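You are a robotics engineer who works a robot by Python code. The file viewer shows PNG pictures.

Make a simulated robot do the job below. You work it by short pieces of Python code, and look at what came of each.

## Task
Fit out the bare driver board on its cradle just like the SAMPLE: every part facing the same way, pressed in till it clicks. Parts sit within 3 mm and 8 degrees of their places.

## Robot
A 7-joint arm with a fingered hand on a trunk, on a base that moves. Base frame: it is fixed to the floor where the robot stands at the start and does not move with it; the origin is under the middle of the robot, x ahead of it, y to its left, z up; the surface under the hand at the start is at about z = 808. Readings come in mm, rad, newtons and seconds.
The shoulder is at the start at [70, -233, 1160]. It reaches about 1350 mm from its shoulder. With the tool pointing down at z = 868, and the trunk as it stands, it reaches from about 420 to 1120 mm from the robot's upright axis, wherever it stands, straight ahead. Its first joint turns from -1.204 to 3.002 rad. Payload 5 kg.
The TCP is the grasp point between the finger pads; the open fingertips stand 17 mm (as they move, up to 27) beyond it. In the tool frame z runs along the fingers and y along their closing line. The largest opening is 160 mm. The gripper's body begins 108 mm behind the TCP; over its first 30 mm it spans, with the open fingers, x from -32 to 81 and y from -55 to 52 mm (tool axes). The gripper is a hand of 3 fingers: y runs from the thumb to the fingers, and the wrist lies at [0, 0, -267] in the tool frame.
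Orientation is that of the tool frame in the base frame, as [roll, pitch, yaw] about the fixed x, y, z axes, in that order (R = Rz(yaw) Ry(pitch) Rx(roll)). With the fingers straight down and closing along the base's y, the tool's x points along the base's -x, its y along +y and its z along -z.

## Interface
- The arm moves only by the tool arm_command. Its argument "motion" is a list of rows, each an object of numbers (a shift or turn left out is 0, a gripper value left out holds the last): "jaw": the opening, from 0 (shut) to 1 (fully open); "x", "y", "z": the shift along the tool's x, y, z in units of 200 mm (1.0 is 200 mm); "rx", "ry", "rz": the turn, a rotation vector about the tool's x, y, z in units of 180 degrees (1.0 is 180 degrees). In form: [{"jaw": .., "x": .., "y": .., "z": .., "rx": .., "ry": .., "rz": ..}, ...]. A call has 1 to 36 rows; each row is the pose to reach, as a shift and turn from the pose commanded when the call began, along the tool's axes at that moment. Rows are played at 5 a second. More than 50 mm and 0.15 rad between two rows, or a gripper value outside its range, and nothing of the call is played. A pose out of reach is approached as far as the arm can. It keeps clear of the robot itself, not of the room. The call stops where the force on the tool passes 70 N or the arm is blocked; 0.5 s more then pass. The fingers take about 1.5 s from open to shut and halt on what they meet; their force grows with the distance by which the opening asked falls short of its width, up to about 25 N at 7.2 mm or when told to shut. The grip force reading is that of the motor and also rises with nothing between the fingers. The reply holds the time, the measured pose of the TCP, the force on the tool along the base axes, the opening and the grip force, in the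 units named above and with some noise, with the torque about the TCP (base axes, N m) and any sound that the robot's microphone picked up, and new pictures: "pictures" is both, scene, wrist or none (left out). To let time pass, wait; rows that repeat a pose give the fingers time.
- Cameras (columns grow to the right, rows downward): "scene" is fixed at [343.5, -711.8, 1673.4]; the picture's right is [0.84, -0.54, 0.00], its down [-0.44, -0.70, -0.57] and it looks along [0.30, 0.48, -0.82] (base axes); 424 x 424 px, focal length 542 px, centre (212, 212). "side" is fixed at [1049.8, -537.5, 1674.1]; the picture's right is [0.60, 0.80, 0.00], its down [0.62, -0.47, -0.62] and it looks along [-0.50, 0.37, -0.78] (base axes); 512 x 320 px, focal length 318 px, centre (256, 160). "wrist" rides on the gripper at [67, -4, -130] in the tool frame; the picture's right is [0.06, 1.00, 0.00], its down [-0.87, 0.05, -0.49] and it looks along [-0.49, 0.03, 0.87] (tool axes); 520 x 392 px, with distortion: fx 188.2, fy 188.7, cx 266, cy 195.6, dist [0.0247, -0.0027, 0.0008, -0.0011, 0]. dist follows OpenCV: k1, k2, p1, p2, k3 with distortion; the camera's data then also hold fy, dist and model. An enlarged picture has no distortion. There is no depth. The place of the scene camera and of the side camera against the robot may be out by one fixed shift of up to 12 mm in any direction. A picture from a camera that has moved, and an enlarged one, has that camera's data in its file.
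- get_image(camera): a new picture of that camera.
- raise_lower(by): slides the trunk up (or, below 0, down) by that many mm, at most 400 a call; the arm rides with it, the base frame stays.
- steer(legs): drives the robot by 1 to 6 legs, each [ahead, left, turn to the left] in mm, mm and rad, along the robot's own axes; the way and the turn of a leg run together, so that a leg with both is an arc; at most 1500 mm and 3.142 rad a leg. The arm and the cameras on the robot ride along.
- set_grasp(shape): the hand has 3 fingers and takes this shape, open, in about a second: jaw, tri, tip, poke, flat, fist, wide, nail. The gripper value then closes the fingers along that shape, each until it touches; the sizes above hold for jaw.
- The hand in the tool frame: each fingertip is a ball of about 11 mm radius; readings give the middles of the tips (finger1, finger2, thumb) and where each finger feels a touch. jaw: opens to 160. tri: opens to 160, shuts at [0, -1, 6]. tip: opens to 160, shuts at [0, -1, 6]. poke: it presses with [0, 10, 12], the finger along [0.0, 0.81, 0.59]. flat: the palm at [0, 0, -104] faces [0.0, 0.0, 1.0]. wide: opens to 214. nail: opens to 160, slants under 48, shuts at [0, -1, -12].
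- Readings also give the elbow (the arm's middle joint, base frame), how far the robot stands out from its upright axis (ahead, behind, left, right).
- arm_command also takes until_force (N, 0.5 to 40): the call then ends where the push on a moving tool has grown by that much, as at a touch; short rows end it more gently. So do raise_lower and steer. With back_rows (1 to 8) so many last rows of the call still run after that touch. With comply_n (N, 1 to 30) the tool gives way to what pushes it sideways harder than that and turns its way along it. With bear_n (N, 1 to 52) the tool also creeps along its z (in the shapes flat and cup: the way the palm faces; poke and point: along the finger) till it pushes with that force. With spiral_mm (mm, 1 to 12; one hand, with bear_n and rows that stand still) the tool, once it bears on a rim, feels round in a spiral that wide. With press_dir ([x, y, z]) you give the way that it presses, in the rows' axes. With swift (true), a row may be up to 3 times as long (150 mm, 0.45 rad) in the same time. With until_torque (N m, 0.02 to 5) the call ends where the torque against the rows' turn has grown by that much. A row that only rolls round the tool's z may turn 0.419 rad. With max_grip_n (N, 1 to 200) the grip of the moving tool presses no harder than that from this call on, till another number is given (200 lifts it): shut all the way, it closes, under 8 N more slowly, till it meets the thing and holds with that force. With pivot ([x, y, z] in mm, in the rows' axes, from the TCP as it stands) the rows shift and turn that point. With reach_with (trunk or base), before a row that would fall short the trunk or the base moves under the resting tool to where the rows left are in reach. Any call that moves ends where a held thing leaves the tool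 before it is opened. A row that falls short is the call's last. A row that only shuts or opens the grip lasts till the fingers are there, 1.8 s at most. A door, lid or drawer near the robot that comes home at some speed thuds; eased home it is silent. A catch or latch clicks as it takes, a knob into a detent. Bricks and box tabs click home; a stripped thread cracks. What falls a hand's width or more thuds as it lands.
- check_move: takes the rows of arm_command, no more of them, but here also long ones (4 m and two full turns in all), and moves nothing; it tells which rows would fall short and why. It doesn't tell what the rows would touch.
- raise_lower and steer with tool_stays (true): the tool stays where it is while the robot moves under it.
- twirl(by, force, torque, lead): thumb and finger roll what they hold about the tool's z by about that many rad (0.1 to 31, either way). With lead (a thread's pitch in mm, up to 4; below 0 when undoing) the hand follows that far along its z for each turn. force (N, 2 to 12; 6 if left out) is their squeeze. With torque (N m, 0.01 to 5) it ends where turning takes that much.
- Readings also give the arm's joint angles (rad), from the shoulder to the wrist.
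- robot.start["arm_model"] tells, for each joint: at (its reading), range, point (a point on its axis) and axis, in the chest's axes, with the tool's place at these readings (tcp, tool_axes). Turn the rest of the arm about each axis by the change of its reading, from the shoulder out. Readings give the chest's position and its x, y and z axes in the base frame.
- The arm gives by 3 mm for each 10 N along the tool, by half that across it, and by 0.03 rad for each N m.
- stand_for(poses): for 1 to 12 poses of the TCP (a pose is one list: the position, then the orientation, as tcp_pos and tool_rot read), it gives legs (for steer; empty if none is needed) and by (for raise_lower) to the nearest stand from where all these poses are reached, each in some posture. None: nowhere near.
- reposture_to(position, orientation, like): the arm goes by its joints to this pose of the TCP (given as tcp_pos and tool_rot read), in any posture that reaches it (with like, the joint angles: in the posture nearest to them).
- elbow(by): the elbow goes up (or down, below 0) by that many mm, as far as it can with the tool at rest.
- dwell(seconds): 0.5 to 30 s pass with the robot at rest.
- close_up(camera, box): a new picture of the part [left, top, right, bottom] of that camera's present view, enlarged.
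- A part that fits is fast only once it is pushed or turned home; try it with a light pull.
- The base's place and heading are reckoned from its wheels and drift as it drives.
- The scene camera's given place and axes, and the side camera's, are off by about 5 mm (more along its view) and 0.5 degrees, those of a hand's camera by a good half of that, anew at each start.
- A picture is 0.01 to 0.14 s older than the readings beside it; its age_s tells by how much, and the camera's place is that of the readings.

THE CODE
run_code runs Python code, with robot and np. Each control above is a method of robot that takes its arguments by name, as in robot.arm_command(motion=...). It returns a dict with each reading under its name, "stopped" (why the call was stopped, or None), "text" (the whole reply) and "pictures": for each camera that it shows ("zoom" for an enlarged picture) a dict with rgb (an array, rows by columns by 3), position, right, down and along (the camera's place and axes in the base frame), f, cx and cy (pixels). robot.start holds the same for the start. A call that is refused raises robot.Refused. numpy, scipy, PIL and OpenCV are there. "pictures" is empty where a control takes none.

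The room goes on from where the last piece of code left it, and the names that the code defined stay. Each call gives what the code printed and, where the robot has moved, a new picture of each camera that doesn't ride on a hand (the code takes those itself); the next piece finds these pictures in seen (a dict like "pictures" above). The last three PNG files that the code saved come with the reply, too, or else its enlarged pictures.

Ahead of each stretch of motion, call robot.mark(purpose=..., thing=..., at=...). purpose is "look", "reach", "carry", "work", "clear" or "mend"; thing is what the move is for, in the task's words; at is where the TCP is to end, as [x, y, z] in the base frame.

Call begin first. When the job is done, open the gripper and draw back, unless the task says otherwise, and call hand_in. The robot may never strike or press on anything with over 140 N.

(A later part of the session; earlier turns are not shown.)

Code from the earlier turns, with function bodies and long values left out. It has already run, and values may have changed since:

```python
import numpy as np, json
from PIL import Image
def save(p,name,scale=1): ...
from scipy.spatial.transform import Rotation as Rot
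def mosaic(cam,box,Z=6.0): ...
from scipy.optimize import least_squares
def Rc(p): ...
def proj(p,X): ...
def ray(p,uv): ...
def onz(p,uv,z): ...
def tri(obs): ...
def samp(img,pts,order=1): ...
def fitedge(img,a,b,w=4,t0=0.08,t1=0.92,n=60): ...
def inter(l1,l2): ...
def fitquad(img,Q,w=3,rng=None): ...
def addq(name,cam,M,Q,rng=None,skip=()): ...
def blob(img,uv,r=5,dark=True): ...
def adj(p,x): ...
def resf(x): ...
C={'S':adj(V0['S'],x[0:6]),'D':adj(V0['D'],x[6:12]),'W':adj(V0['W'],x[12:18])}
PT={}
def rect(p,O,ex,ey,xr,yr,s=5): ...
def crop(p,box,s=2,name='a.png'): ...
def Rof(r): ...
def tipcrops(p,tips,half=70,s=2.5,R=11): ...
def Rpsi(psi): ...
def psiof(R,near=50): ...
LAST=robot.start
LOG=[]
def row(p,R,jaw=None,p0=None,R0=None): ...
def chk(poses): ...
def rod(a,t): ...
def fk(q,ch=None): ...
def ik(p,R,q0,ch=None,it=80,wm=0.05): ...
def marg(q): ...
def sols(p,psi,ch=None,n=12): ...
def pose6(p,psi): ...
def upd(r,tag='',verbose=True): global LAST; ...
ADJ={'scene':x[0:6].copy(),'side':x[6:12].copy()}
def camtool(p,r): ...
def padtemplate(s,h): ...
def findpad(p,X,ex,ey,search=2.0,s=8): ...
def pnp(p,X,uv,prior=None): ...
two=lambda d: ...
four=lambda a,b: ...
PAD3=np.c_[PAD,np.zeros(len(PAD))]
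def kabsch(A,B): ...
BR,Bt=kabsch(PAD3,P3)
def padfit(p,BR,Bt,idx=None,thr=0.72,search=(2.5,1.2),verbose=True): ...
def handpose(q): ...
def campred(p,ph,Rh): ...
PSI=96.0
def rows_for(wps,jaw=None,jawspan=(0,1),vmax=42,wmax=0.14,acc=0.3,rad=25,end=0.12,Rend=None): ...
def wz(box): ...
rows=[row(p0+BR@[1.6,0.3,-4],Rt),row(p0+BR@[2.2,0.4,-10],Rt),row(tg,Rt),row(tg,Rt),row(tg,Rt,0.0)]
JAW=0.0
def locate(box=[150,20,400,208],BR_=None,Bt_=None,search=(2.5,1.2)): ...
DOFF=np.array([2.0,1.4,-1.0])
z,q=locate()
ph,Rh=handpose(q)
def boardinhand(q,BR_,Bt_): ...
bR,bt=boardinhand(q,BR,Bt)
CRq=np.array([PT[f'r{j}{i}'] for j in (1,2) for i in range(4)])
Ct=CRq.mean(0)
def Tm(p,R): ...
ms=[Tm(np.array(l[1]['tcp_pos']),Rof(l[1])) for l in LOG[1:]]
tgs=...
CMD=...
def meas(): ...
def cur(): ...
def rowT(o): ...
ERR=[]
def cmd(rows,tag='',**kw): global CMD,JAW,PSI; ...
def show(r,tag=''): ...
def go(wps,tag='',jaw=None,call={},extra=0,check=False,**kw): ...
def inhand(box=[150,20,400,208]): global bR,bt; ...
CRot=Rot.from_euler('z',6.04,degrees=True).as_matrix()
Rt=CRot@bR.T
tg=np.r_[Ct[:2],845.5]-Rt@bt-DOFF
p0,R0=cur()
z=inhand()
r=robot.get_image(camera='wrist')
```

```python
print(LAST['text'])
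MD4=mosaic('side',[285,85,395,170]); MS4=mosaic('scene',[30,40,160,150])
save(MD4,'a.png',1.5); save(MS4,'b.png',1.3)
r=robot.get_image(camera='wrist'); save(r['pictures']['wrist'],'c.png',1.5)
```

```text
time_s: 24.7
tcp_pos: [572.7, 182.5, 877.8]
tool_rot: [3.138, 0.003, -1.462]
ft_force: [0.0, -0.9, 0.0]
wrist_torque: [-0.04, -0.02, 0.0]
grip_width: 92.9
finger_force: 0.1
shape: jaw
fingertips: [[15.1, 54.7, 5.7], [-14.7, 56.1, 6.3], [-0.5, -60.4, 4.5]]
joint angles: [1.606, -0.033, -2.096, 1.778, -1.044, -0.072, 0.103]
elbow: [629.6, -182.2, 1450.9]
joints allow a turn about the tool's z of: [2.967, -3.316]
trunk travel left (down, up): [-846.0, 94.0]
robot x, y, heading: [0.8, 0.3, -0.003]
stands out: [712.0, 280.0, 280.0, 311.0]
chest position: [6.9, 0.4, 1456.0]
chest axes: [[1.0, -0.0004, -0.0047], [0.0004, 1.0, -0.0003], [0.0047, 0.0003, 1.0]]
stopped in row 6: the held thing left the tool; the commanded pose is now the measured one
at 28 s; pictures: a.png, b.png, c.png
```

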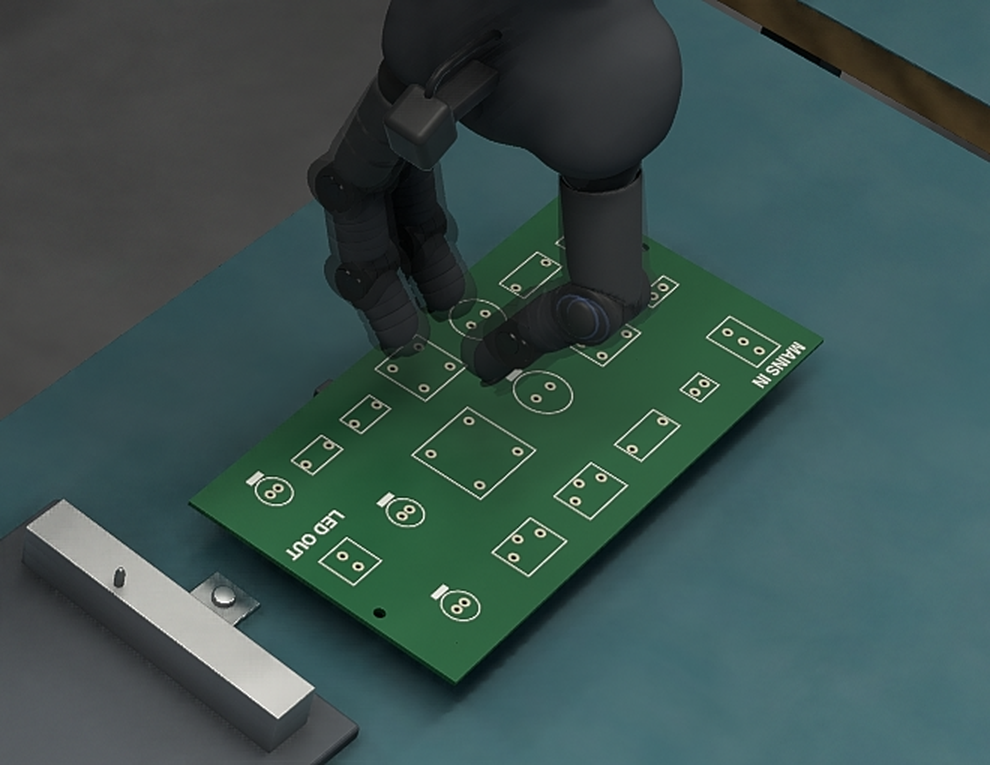

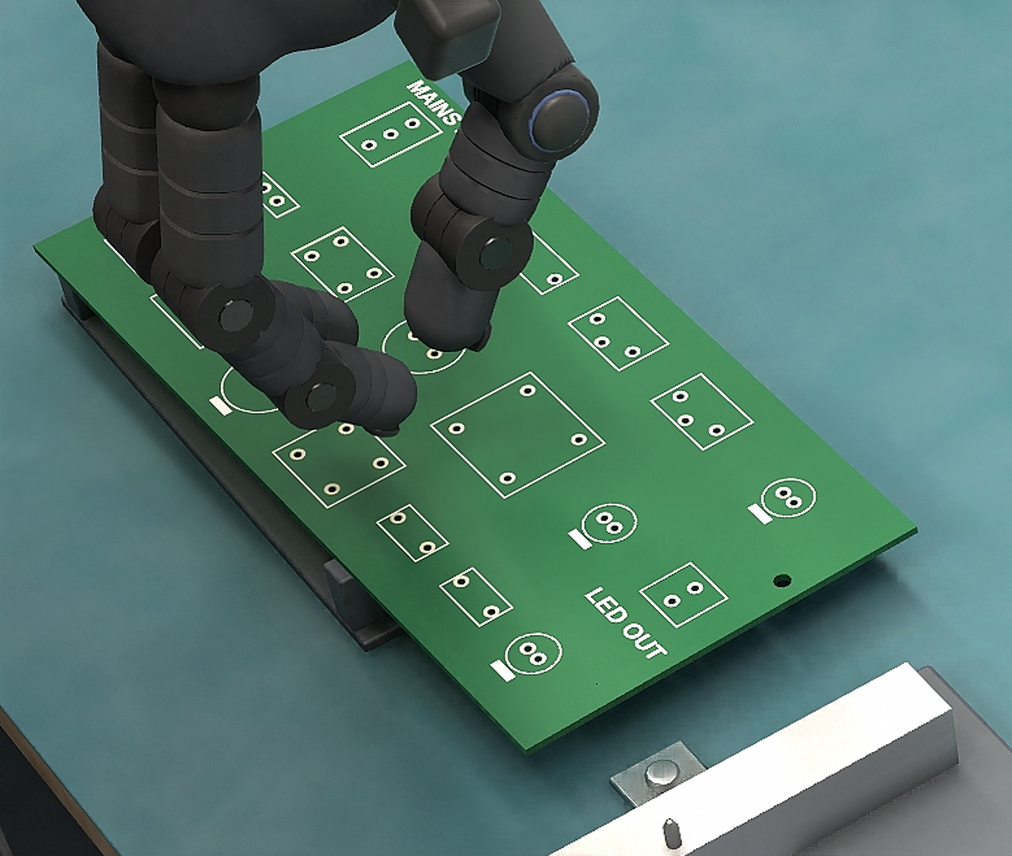

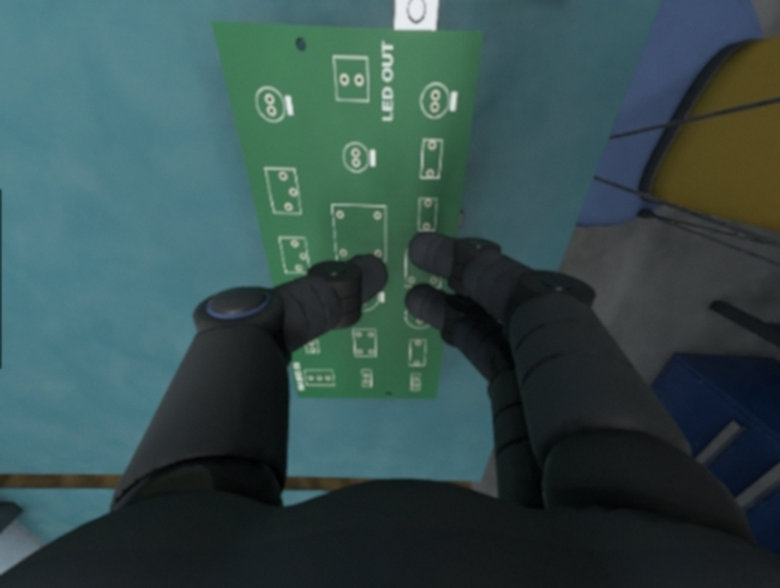

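```python
cD=adj(MD4,ADJ['side']); cS=adj(MS4,ADJ['scene'])
cs=[tri([(cD,np.array(d)/1.5),(cS,np.array(s_)/1.3)]) for d,s_ in [((188,502),(527,749)),((456,681),(918,529))]]; print(cs)
b0,b3=cs[0][0],cs[1][0]; a_=(b3-b0)/np.linalg.norm(b3-b0); a_[2]=0; BR=np.c_[a_,np.cross([0,0,1],a_),[0,0,1]]; Bt=(b0+b3)/2+130*BR[:,1]; Bt[2]=823.6
def boardpose(p,BR,Bt,**kw):
    q,I_,U=padfit(p,BR,Bt,**kw); Rq=Rc(p).T@Rc(q); return Rq@BR,p['position']+Rq@(Bt-q['position']),I_,U
def boardpose2(ps,BR,Bt):
    obs=[(p,)+boardpose(p,BR,Bt)[2:] for p in ps]
    def f(x_):
        R=Rot.from_rotvec(x_[3:]).as_matrix()@BR; return np.concatenate([(proj(p,PAD3[I_]@R.T+Bt+x_[:3])-U).ravel() for p,I_,U in obs])
    s=least_squares(f,np.zeros(6),loss='soft_l1',f_scale=0.5); R=Rot.from_rotvec(s.x[3:]).as_matrix()@BR
    print('board',np.round(Bt+s.x[:3],2),np.round(np.degrees(np.arctan2(R[1,0],R[0,0])),2),np.round(R[:,2],4),'rms',np.sqrt(np.mean(f(s.x)**2)).round(2)); return R,Bt+s.x[:3]
BR,Bt=boardpose2([cD,cS],BR,Bt)
for nm,uv,zz in [('rib top corner',(325,564),821.6),('rib top2',(336,579),821.6),('base top near corner',(366,645),803),('base bottom corner',(367,652),800),('base far',(62,303),803)]:
    print(nm,np.round((onz(cS,np.array(uv)/1.3,zz)-Bt)@BR,1))
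z=wz([150,10,400,198]); ph,Rh=meas(); q,I_,U=padfit(campred(z,ph+DOFF,Rh),BR,Bt); ph,Rh=handpose(q); print(ph,psiof(Rh),Rh[:,2],ph-meas()[0])
MD5=mosaic('side',[300,85,385,138]); MW5=mosaic('wrist',[170,140,380,230])
a=MD5['rgb'][:,:]; b=MW5['rgb']; save(MD5,'a.png',2); Image.fromarray((255*(b/255.)**0.6).astype(np.uint8)).save('b.png')
```

```text
[(array([553.38408815,  67.15283081, 823.98197754]), [array([ 0.3, -0.5]), array([0.6, 0.9])]), (array([681.31149898,  86.69956486, 823.46758285]), [array([-0.5,  0.8]), array([-0.8, -1.2])])]
pads 42 rms 0.03 [ 4.1060e+00  8.3210e-01 -1.2063e+00  1.2000e-03  1.0000e-03  5.0000e-03]
pads 36 rms 0.08 [ 5.0914e+00 -2.7434e+00 -3.5230e-01  1.0000e-03  1.3000e-03  5.1000e-03]
board [598.33 205.7  823.66] 8.39 [-0.0013  0.0013  1.    ] rms 0.06
rib top corner [-68.3 -34.4  -2. ]
rib top2 [-69.  -41.3  -2.1]
base top near corner [-69.4 -50.3 -20.7]
base bottom corner [-69.5 -49.9 -23.7]
base far [-63.5 126.  -20.4]
pads 24 rms 0.06 [ 6.4400e-02 -1.3928e+00  4.2720e-01  2.0000e-04 -1.8000e-03 -8.0000e-04]
[575.05410576 182.54034787 877.21779143] 96.18895171188933 [-0.00206487  0.00277819 -0.99999401] [ 2.35410576  0.04034787 -0.58220857]
at 28 s; pictures: a.png, b.png
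```

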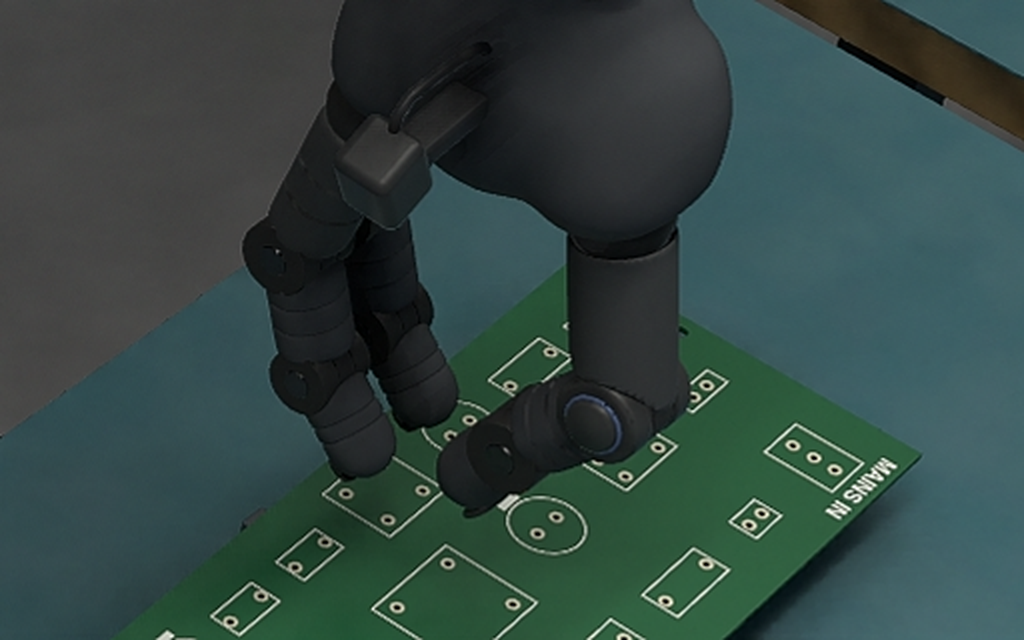

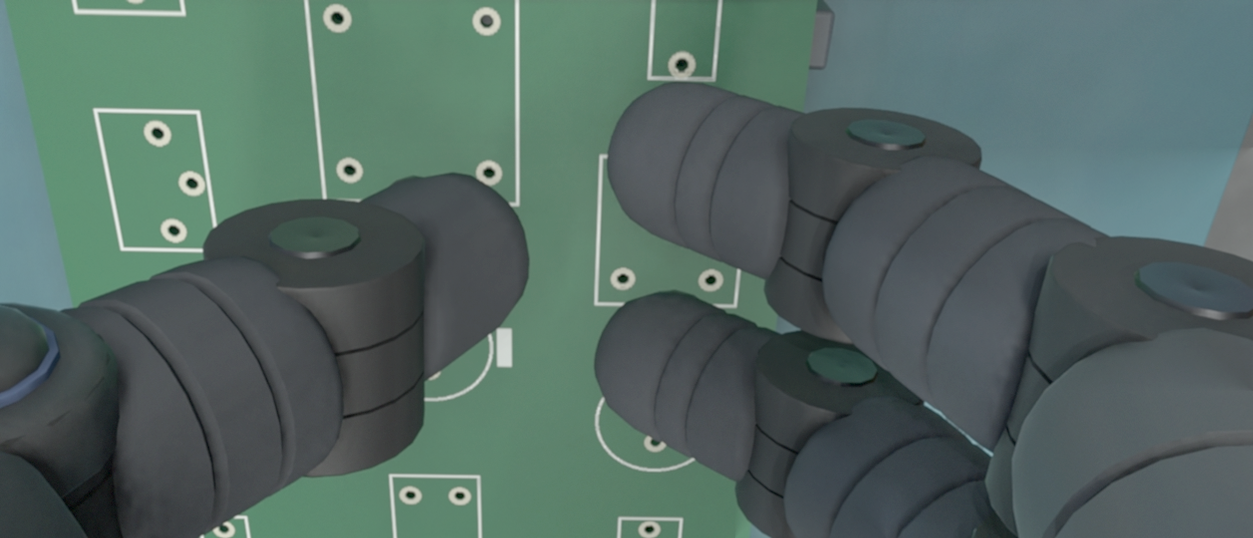

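```python
DOFF=np.array([2.2,0.8,-0.7])
tg=Bt-1.1*BR[:,0]-DOFF; tg[2]=827.2
robot.mark(purpose='mend',thing='bare driver board',at=[float(v) for v in tg])
p0,R0=cur(); Rt=Rpsi(98.39); rows=[]
for f,zz,j in [(.08,877.8,.25),(.22,877.5,.4),(.42,877,.55),(.62,876,.7),(.8,874,.85),(.93,870,.96),(1,864,.96),(1,855,.96),(1,845,.96),(1,836,.96),(1,830,.96),(1,827.2,.96)]:
    pp=p0+(tg-p0)*f; pp[2]=zz; rows.append(row(pp,Rpsi(96.2+2.19*f),j))
r=cmd(rows,'regrip approach',max_grip_n=10); print(r['fingertips'])
z=wz([150,20,400,208]); ph,Rh=meas(); q,I_,U=padfit(campred(z,ph+DOFF,Rh),BR,Bt); ph,Rh=handpose(q); print(ph,psiof(Rh),Rh[:,2],ph-meas()[0]); print(np.round((ph+np.array(LAST['fingertips'])@Rh.T-Bt)@BR,1)); print(boardinhand(q,BR,Bt)[1])
z=robot.close_up(camera='scene',box=[35,60,125,150])['pictures']['zoom']; save(z,'b.png',2)
```

```text
[regrip approach n=12] t=30.7 p=[594.9, 202.7, 827.7] psi=98.2 tilt=[-0.001, 0.001] F=[0.5, -0.4, 0.3] w=154.3 gf=0.1 stop=None 
   track [-0.1 -2.   0.5] [ 0.001  0.001 -0.003]
[[15.1, 88.1, 7.2], [-15.1, 86.6, 6.8], [0.2, -88.0, 5.7]]
pads 23 rms 0.09 [-6.3860e-01  1.8490e+00  1.1846e+00 -4.6000e-03 -2.8000e-03 -1.4000e-03]
[596.91459231 204.77617343 827.84754114] 98.16172996618425 [ 0.0020745  -0.00364795 -0.99999119] [2.01459231 2.07617343 0.14754114]
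[[-89.7 -15.5  -3. ]
 [-88.1  14.7  -2.7]
 [ 86.5  -1.3  -1.5]]
[-0.733064   -1.52860368  4.18220147]
at 31 s; pictures: scene, side, b.png
```

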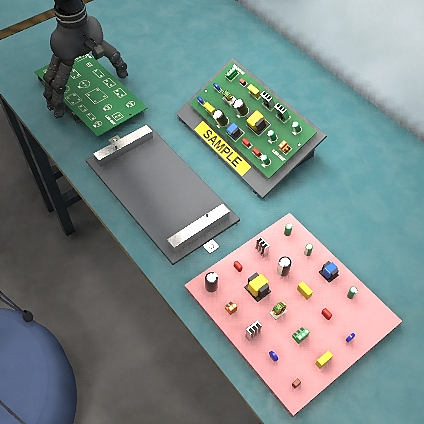

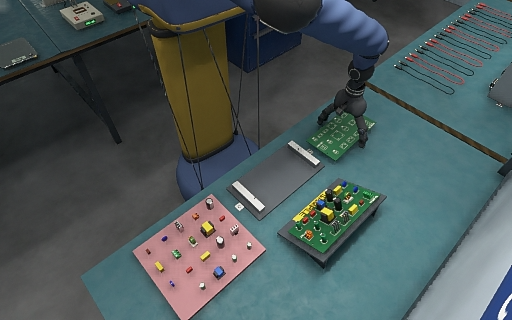

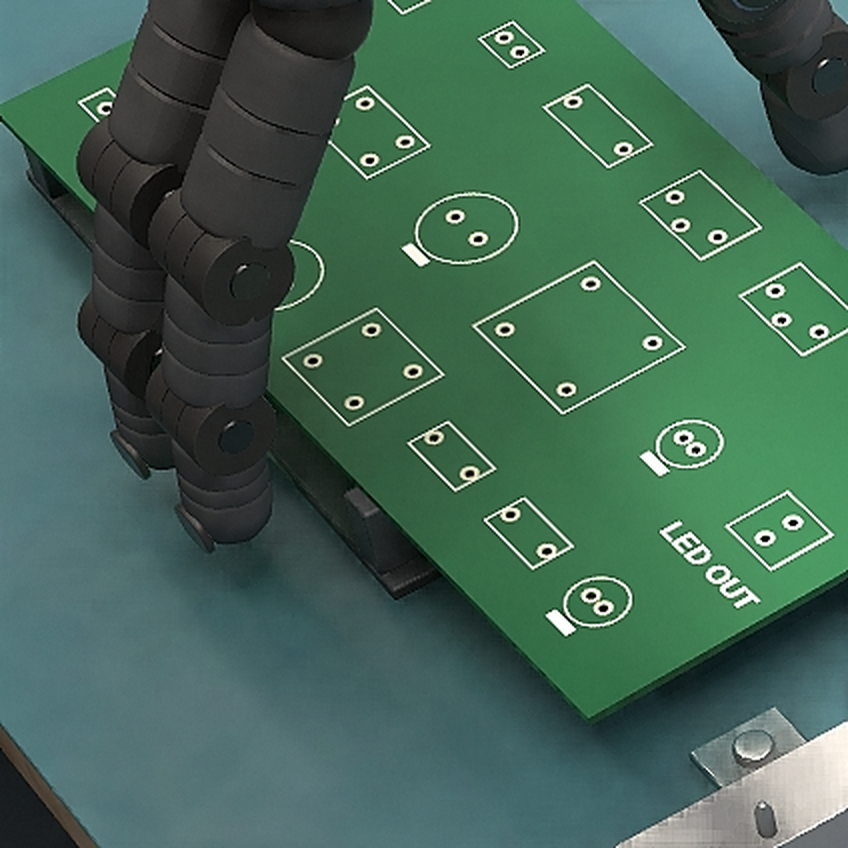

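```python
p0,R0=cur(); tg=p0+[0.3,0.7,-1.8]
robot.mark(purpose='mend',thing='bare driver board',at=[float(v) for v in tg])
r=cmd([row(tg,R0,0.92),row(tg,R0,0.0)],'grip board',max_grip_n=10); print(r['fingertips'])
bR,bt=boardinhand(q,BR,Bt); bt=bt+[0.7,0.4,-1.8]
z=inhand()
```

```text
[grip board n=2] t=32.8 p=[597.0, 203.9, 826.8] psi=98.2 tilt=[-0.001, 0.001] F=[0.1, 0.4, 0.4] w=123.9 gf=10.1 stop=None touch: [[15.6, 64.0, 0.9], [-14.6, 64.3, 0.8], [-0.8, -66.1, 2.2]]
   track [ 1.7 -1.5  1.4] [ 0.001  0.001 -0.003]
[[16.1, 71.2, 5.7], [-14.8, 71.2, 6.2], [-0.4, -76.0, 4.7]]
pads 21 rms 0.09 [-2.1673e+00  2.1200e-02 -4.0400e-01  1.4000e-03 -1.6100e-02  3.0000e-03]
in hand [ 0.17 -1.35  1.89] [0.0034 0.0166 0.001 ]
at 33 s; pictures: scene, side, 191_zoom.png
```

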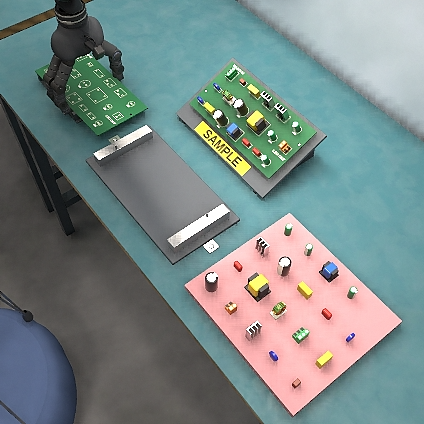

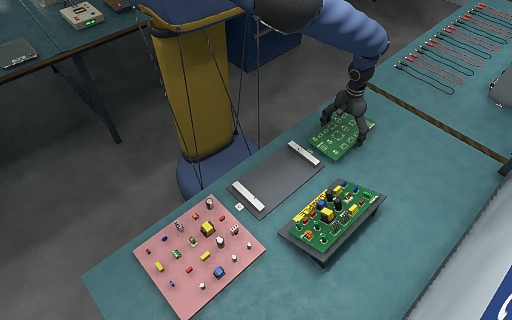

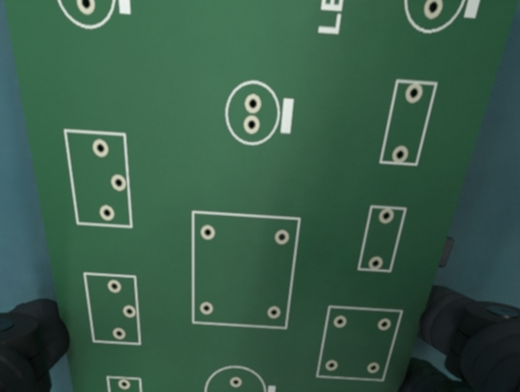

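```python
p0,R0=cur()
robot.mark(purpose='carry',thing='bare driver board',at=[601,-108,850])
r=go([(p0+[0,0,28],98.39)],'lift board',vmax=9,acc=0.35,end=0.5); print(r['fingertips'])
z=inhand()
```

```text
[lift board n=5] t=34.3 p=[595.7, 204.1, 853.7] psi=98.2 tilt=[-0.001, 0.001] F=[0.0, -0.5, -1.6] w=122.5 gf=9.9 stop=None touch: [[14.9, 63.8, 2.2], [-14.7, 64.3, 0.6], [0.2, -66.1, 2.3]]
   track [ 0.4 -1.3  0.3] [ 0.001  0.001 -0.003]
[[16.1, 71.2, 5.7], [-14.8, 71.2, 6.2], [-0.4, -76.0, 4.7]]
pads 21 rms 0.08 [-3.057e-01  4.639e-01  1.569e-01 -3.400e-03 -1.500e-03 -1.000e-04]
in hand [ 0.2  -1.45  1.8 ] [0.007  0.0176 0.0011]
at 34 s; pictures: scene, side, 194_zoom.png
```

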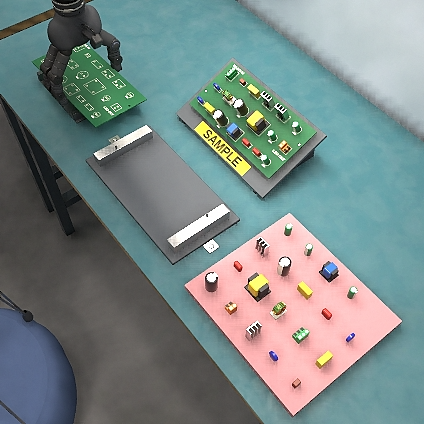

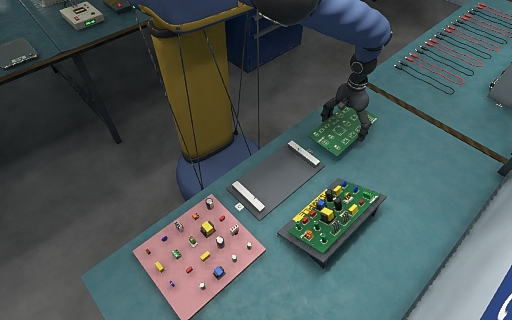

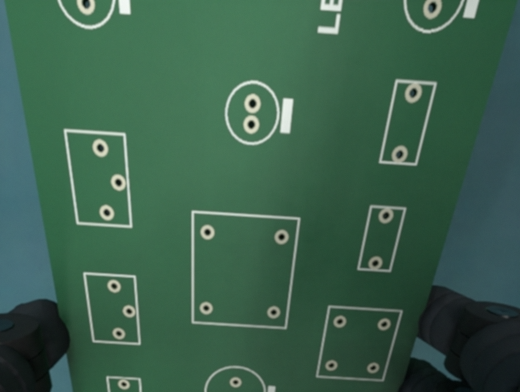

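```python
for s_,d,w in [((1158+127/5,1055+130/5),(754+125/5,625+125/5),(1151+125/5,468+126/5)),((611+132/5,645+136/5),(1015+125/5,329+130/5),(1937+127/5,276+128/5))]:
    X,e=tri([(C['S'],np.array(s_)),(C['D'],np.array(d)),(C['W'],np.array(w))]); print(np.round((X-Ct)@CRot,2),e)
Rt=CRot@bR.T; tg=np.r_[Ct[:2],843.5]-Rt@bt-DOFF; print(tg,psiof(Rt))
p0,R0=cur()
robot.mark(purpose='carry',thing='bare driver board',at=[float(v) for v in tg])
r=go([(p0+[0,-30,10],98),(tg+[0,40,18],psiof(Rt)),(tg,psiof(Rt))],'carry board',vmax=28,acc=0.2,Rend=Rt,check=True)
z=inhand()
r=robot.get_image(camera='wrist'); save(r['pictures']['wrist'],'a.png',1.2)
```

```text
[  23.98 -123.01    4.05] [array([-0., -0.]), array([-0.1,  0.1]), array([0.2, 0. ])]
[-20.06 122.86   4.1 ] [array([-0.1, -0.2]), array([ 0. , -0.1]), array([-0.5,  0. ])]
[ 600.24274783 -106.97561451  845.96984809] 95.9831237748536
[carry board n=17] t=38.1 p=[601.9, -107.9, 844.8] psi=95.7 tilt=[0.02, -0.003] F=[0.2, 0.2, -1.6] w=122.5 gf=10.3 stop=None touch: [[15.3, 64.5, 0.5], [-14.8, 64.2, 0.3], [-0.5, -65.7, 2.5]]
   track [ 1.7 -0.9 -1.2] [ 0.002 -0.002 -0.004]
pads 21 rms 0.09 [-3.102e-01  5.840e-02 -3.820e-02 -4.000e-04 -2.100e-03  2.000e-04]
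in hand [ 0.21 -1.5   1.72] [0.0076 0.0196 0.0009]
at 38 s; pictures: scene, side, a.png
```

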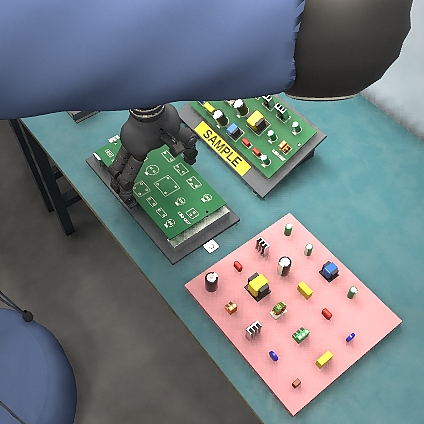

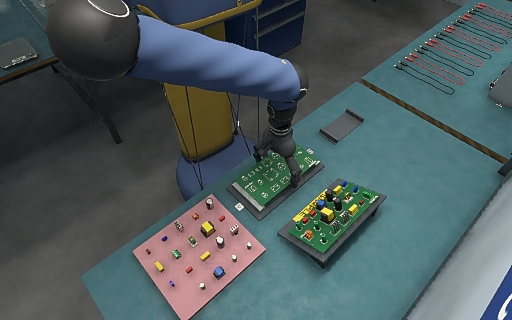

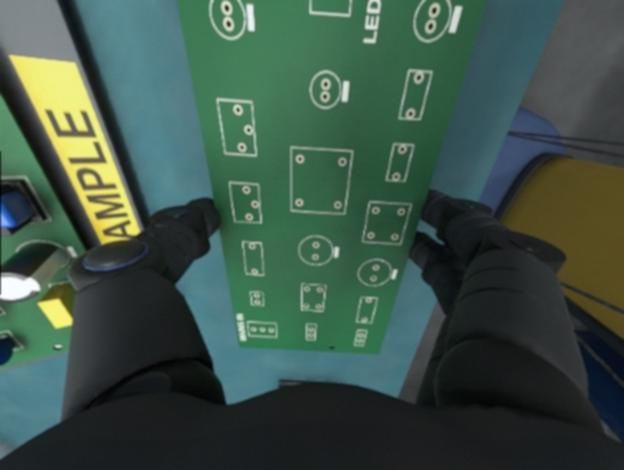

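```python
def fixz(cam,box): return adj(robot.close_up(camera=cam,box=[float(b) for b in box])['pictures']['zoom'],ADJ[cam])
def heldboard():
    global BR,Bt
    ph,Rh=meas(); BR=Rh@bR; Bt=ph+DOFF+Rh@bt
    ps=[fixz('scene',[100,125,230,255]),fixz('side',[222,140,330,208])]
    BR,Bt=boardpose2(ps,BR,Bt)
    for h in ([24,-123,-2],[-20,123,-2]):
        print('hole-pin',np.round((Bt+BR@h-Ct)@CRot-[h[0],h[1],0],2))
    print('DOFF',np.round(Bt-(BR@bR.T)@bt-ph,2))
    return ps
ps=heldboard(); save(ps[0],'a.png',1.5)
```

```text
pads 32 rms 0.05 [ 1.6333e+00 -4.1315e+00 -2.3134e+00  4.1000e-03  1.2000e-03 -1.5000e-03]
pads 37 rms 0.03 [ 7.4490e-01 -6.1428e+00 -2.0810e+00  4.6000e-03 -2.0000e-04 -2.9000e-03]
board [ 603.83 -106.43  843.22] 5.9 [-3.e-04  2.e-03  1.e+00] rms 0.1
hole-pin [-0.42 -0.25 14.33]
hole-pin [ 0.17 -0.15 13.83]
DOFF [0.38 1.54 0.11]
at 38 s; pictures: a.png
```

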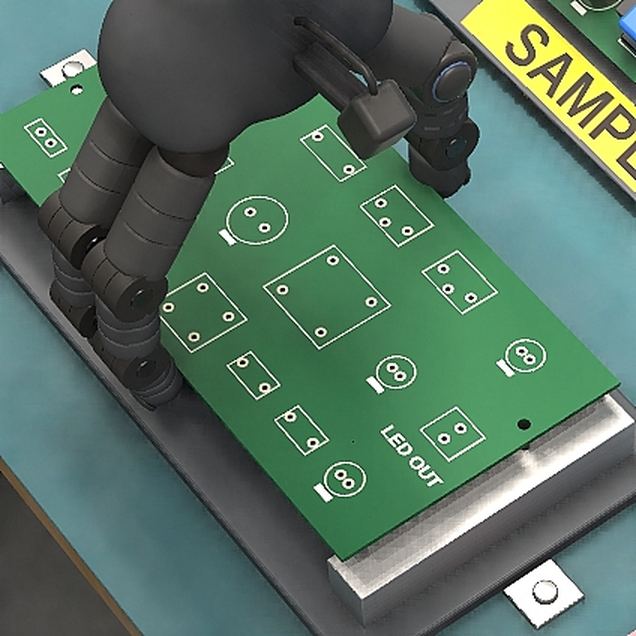

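```python
p0,R0=cur(); Rt=Rot.from_euler('z',0.12,degrees=True).as_matrix()@R0
robot.mark(purpose='carry',thing='bare driver board',at=[float(v) for v in p0+[0.1,0.2,-15]])
rows=[row(p0+[0.1,0.2,-d],Rt) for d in (2.5,5.5,8,10,12,13.5,14.7,15.3,15.3,15.3)]
r=cmd(rows,'board on pins',until_force=5)
z=inhand(); ps=heldboard(); save(ps[0],'a.png',1.5)
```

```text
[board on pins n=10] t=40.2 p=[601.2, -108.1, 831.9] psi=95.8 tilt=[0.024, -0.007] F=[0.2, 0.1, 0.1] w=120.0 gf=10.0 stop=None mean force: [0.33, -0.09, 0.33] | touch: [[14.9, 63.2, 0.3], [-15.1, 63.0, 0.0], [-0.4, -65.4, 2.0]]
   track [ 0.9 -1.3  1.2] [-0.001 -0.006 -0.005]
pads 21 rms 0.09 [-0.3898  0.4003 -0.8047 -0.0031 -0.0024 -0.0022]
in hand [ 0.23 -1.45  0.7 ] [0.0109 0.0217 0.003 ]
pads 32 rms 0.05 [ 2.4950e-01 -3.6904e+00 -1.2311e+00  3.0000e-03 -1.0000e-03  6.0000e-04]
pads 37 rms 0.03 [ 6.8690e-01 -3.2607e+00 -2.3770e-01  3.0000e-03 -6.0000e-04  5.0000e-04]
board [ 604.04 -106.62  830.08] 5.99 [-8.0e-04  1.4e-03  1.0e+00] rms 0.05
hole-pin [-0.05 -0.42  1.13]
hole-pin [ 0.18 -0.38  0.74]
DOFF [ 1.35  1.57 -1.16]
at 40 s; pictures: scene, side, a.png
```

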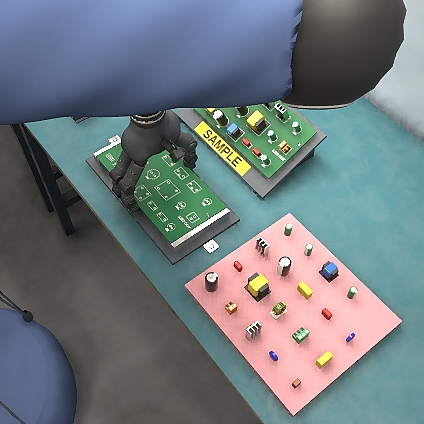

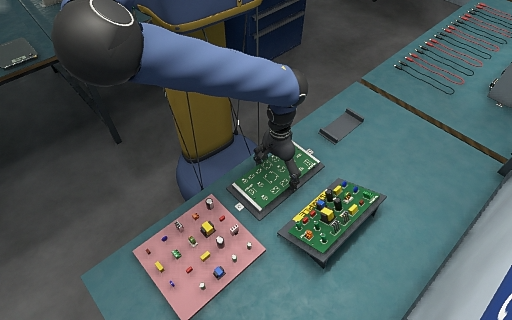

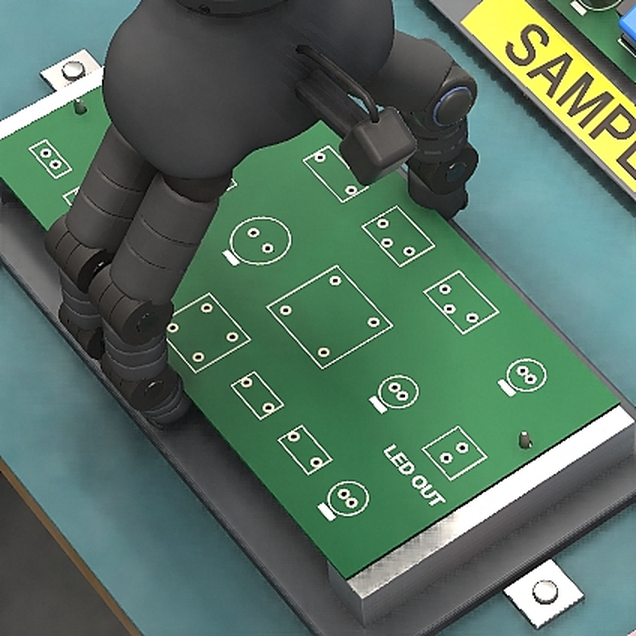

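```python
s1=fixz('scene',[160,190,230,260]); d1=fixz('side',[305,100,390,153]); d2=fixz('side',[215,165,300,218])
crop(s1,(20,120,420,380),3,'a.png'); crop(d1,(60,30,400,270),3,'b.png'); crop(d2,(80,60,340,300),3,'c.png')
```

```text
at 40 s; pictures: a.png, b.png, c.png
```

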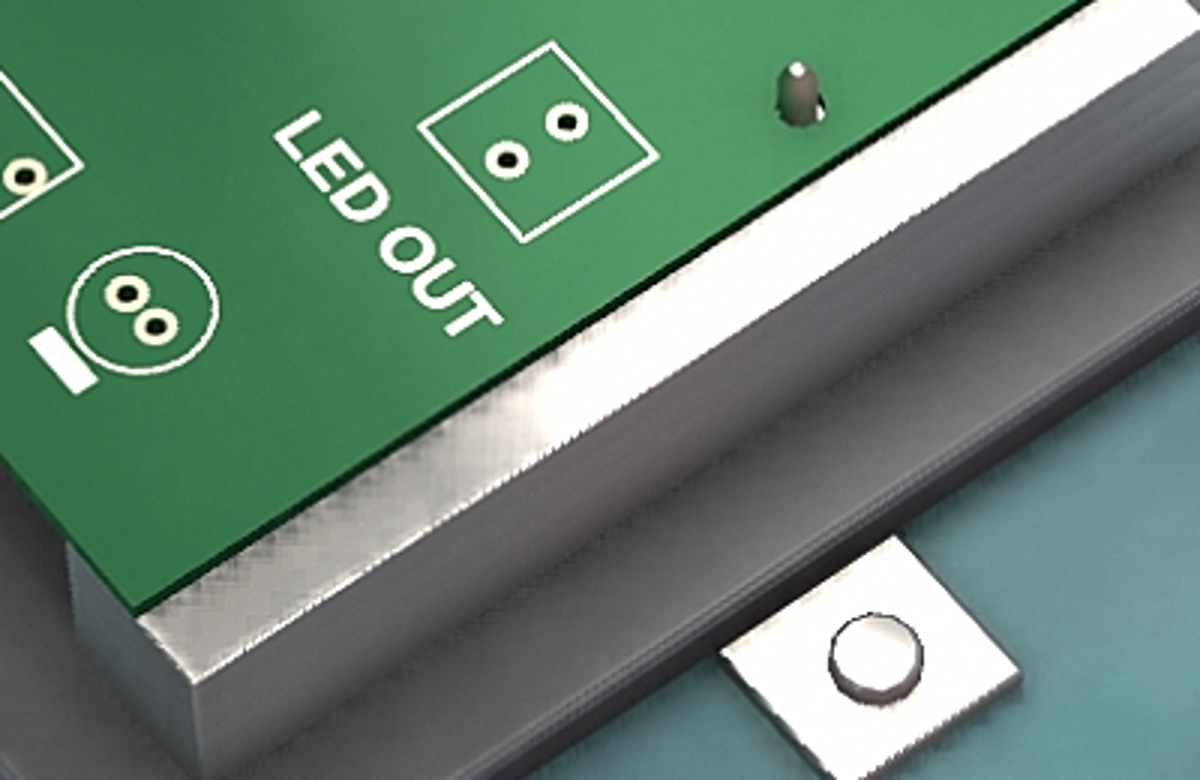

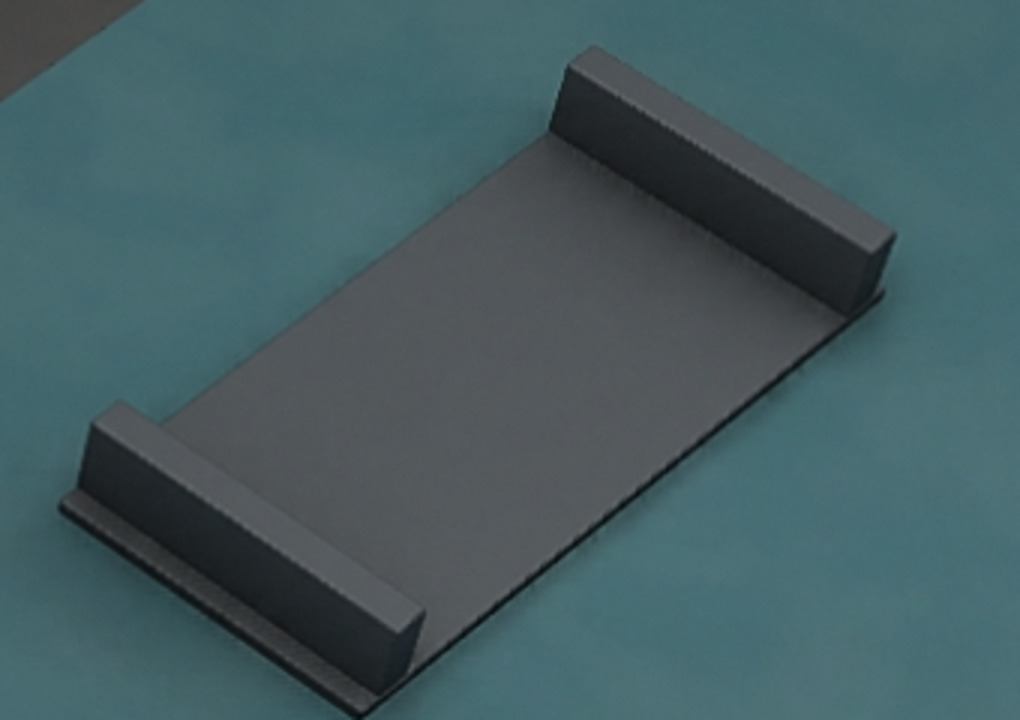

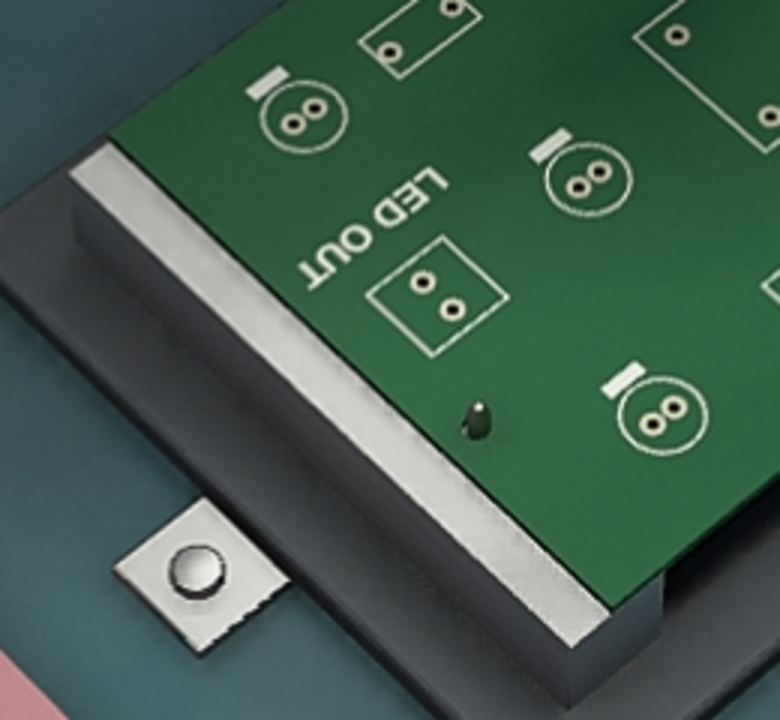

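```python
p0,R0=cur()
robot.mark(purpose='clear',thing='bare driver board',at=[float(v) for v in p0+[0,-20,75]])
rows=[row(p0,R0,0.93)]+[row(p0+[0,dy,dz],R0 if dz<20 else Rpsi(96.04),j) for dy,dz,j in [(0,4,.96),(0,16,1),(0,36,1),(-8,58,1),(-17,71,1),(-20,75,1)]]
r=cmd(rows,'release board')
BR,Bt=boardpose2([fixz('scene',[100,125,230,255]),fixz('side',[222,140,330,208])],BR,Bt)
r=upd(robot.set_grasp(shape='tip'),'tip'); print(r['fingertips']); JAW=1.0
tg=np.array([600.,-508,900])
robot.mark(purpose='reach',thing='blue disc on the mat',at=[float(v) for v in tg])
r=go([(np.array([600,-330,925.]),96.04),(tg,96.04)],'to mat',jaw=0.13,check=True,rad=100); print(r['fingertips'],r['joint angles'],r['elbow'])
r=robot.get_image(camera='wrist'); save(r['pictures']['wrist'],'a.png',1.5)
```

```text
[release board n=7] t=43.1 p=[602.5, -127.4, 906.3] psi=96.2 tilt=[-0.003, 0.002] F=[0.3, -0.1, -0.9] w=159.9 gf=0.1 stop=None 
   track [ 2.2 -0.6  0.6] [0.002 0.003 0.002]
pads 36 rms 0.06 [ 5.455e-01 -3.577e-01  2.180e-01 -1.000e-04 -0.000e+00  9.000e-04]
pads 38 rms 0.03 [ 8.162e-01  2.270e-01  6.350e-02 -1.000e-04  4.000e-04  6.000e-04]
board [ 603.95 -106.56  830.07] 5.94 [-0.001   0.0014  1.    ] rms 0.05
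[tip] t=44.0 p=[602.3, -127.5, 906.2] psi=96.1 tilt=[-0.002, 0.001] F=[-0.2, 0.4, 0.1] w=159.9 gf=0.0 stop=None 
[[15.2, 90.3, 5.9], [-15.1, 91.6, 6.6], [0.1, -91.7, 5.0]]
[to mat n=13] t=47.8 p=[600.5, -509.2, 899.7] psi=96.1 tilt=[-0.002, 0.003] F=[-0.7, 0.6, -0.3] w=22.0 gf=0.0 stop=None 
   track [ 0.5 -1.2 -0.3] [0.003 0.002 0.001]
[[15.2, 20.0, 6.0], [-15.0, 20.1, 6.2], [0.5, -21.8, 3.8]] [1.667, 1.206, -2.119, 1.937, -1.129, -0.133, -0.984] [301.5, -746.8, 1450.9]
at 48 s; pictures: scene, side, a.png
```

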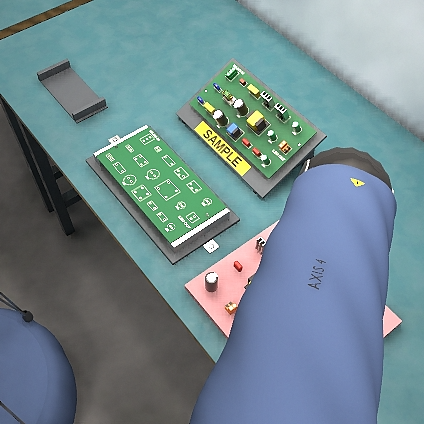

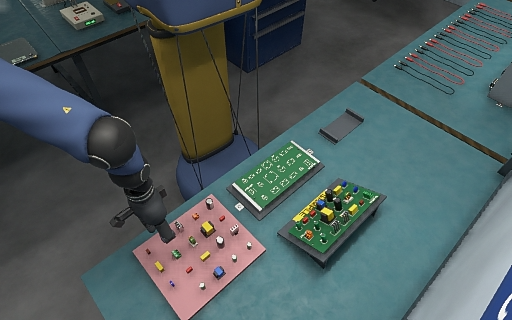

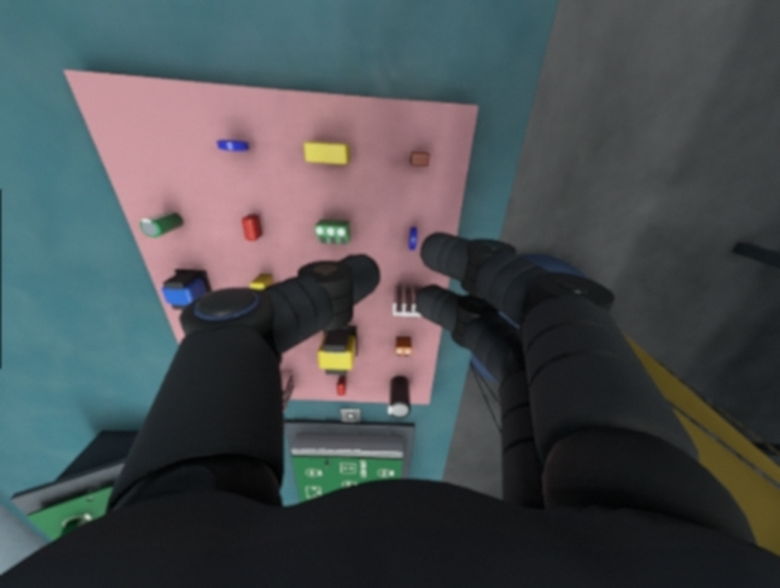

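```python
MD6=adj(mosaic('side',[105,170,200,262]),ADJ['side']); MW6=mosaic('wrist',[100,135,430,300])
g=lambda a,ga=0.6:(255*(a/255.)**ga).astype(np.uint8)
Image.fromarray(g(MD6['rgb'])).resize((MD6['rgb'].shape[1]*2,MD6['rgb'].shape[0]*2),Image.BICUBIC).save('a.png')
Image.fromarray(g(MW6['rgb'])).resize((int(MW6['rgb'].shape[1]*.75),int(MW6['rgb'].shape[0]*.75)),Image.BICUBIC).save('b.png')
print(MD6['rgb'].shape,MW6['rgb'].shape)
```

```text
(552, 570, 3) (984, 1956, 3)
at 48 s; pictures: a.png, b.png
```

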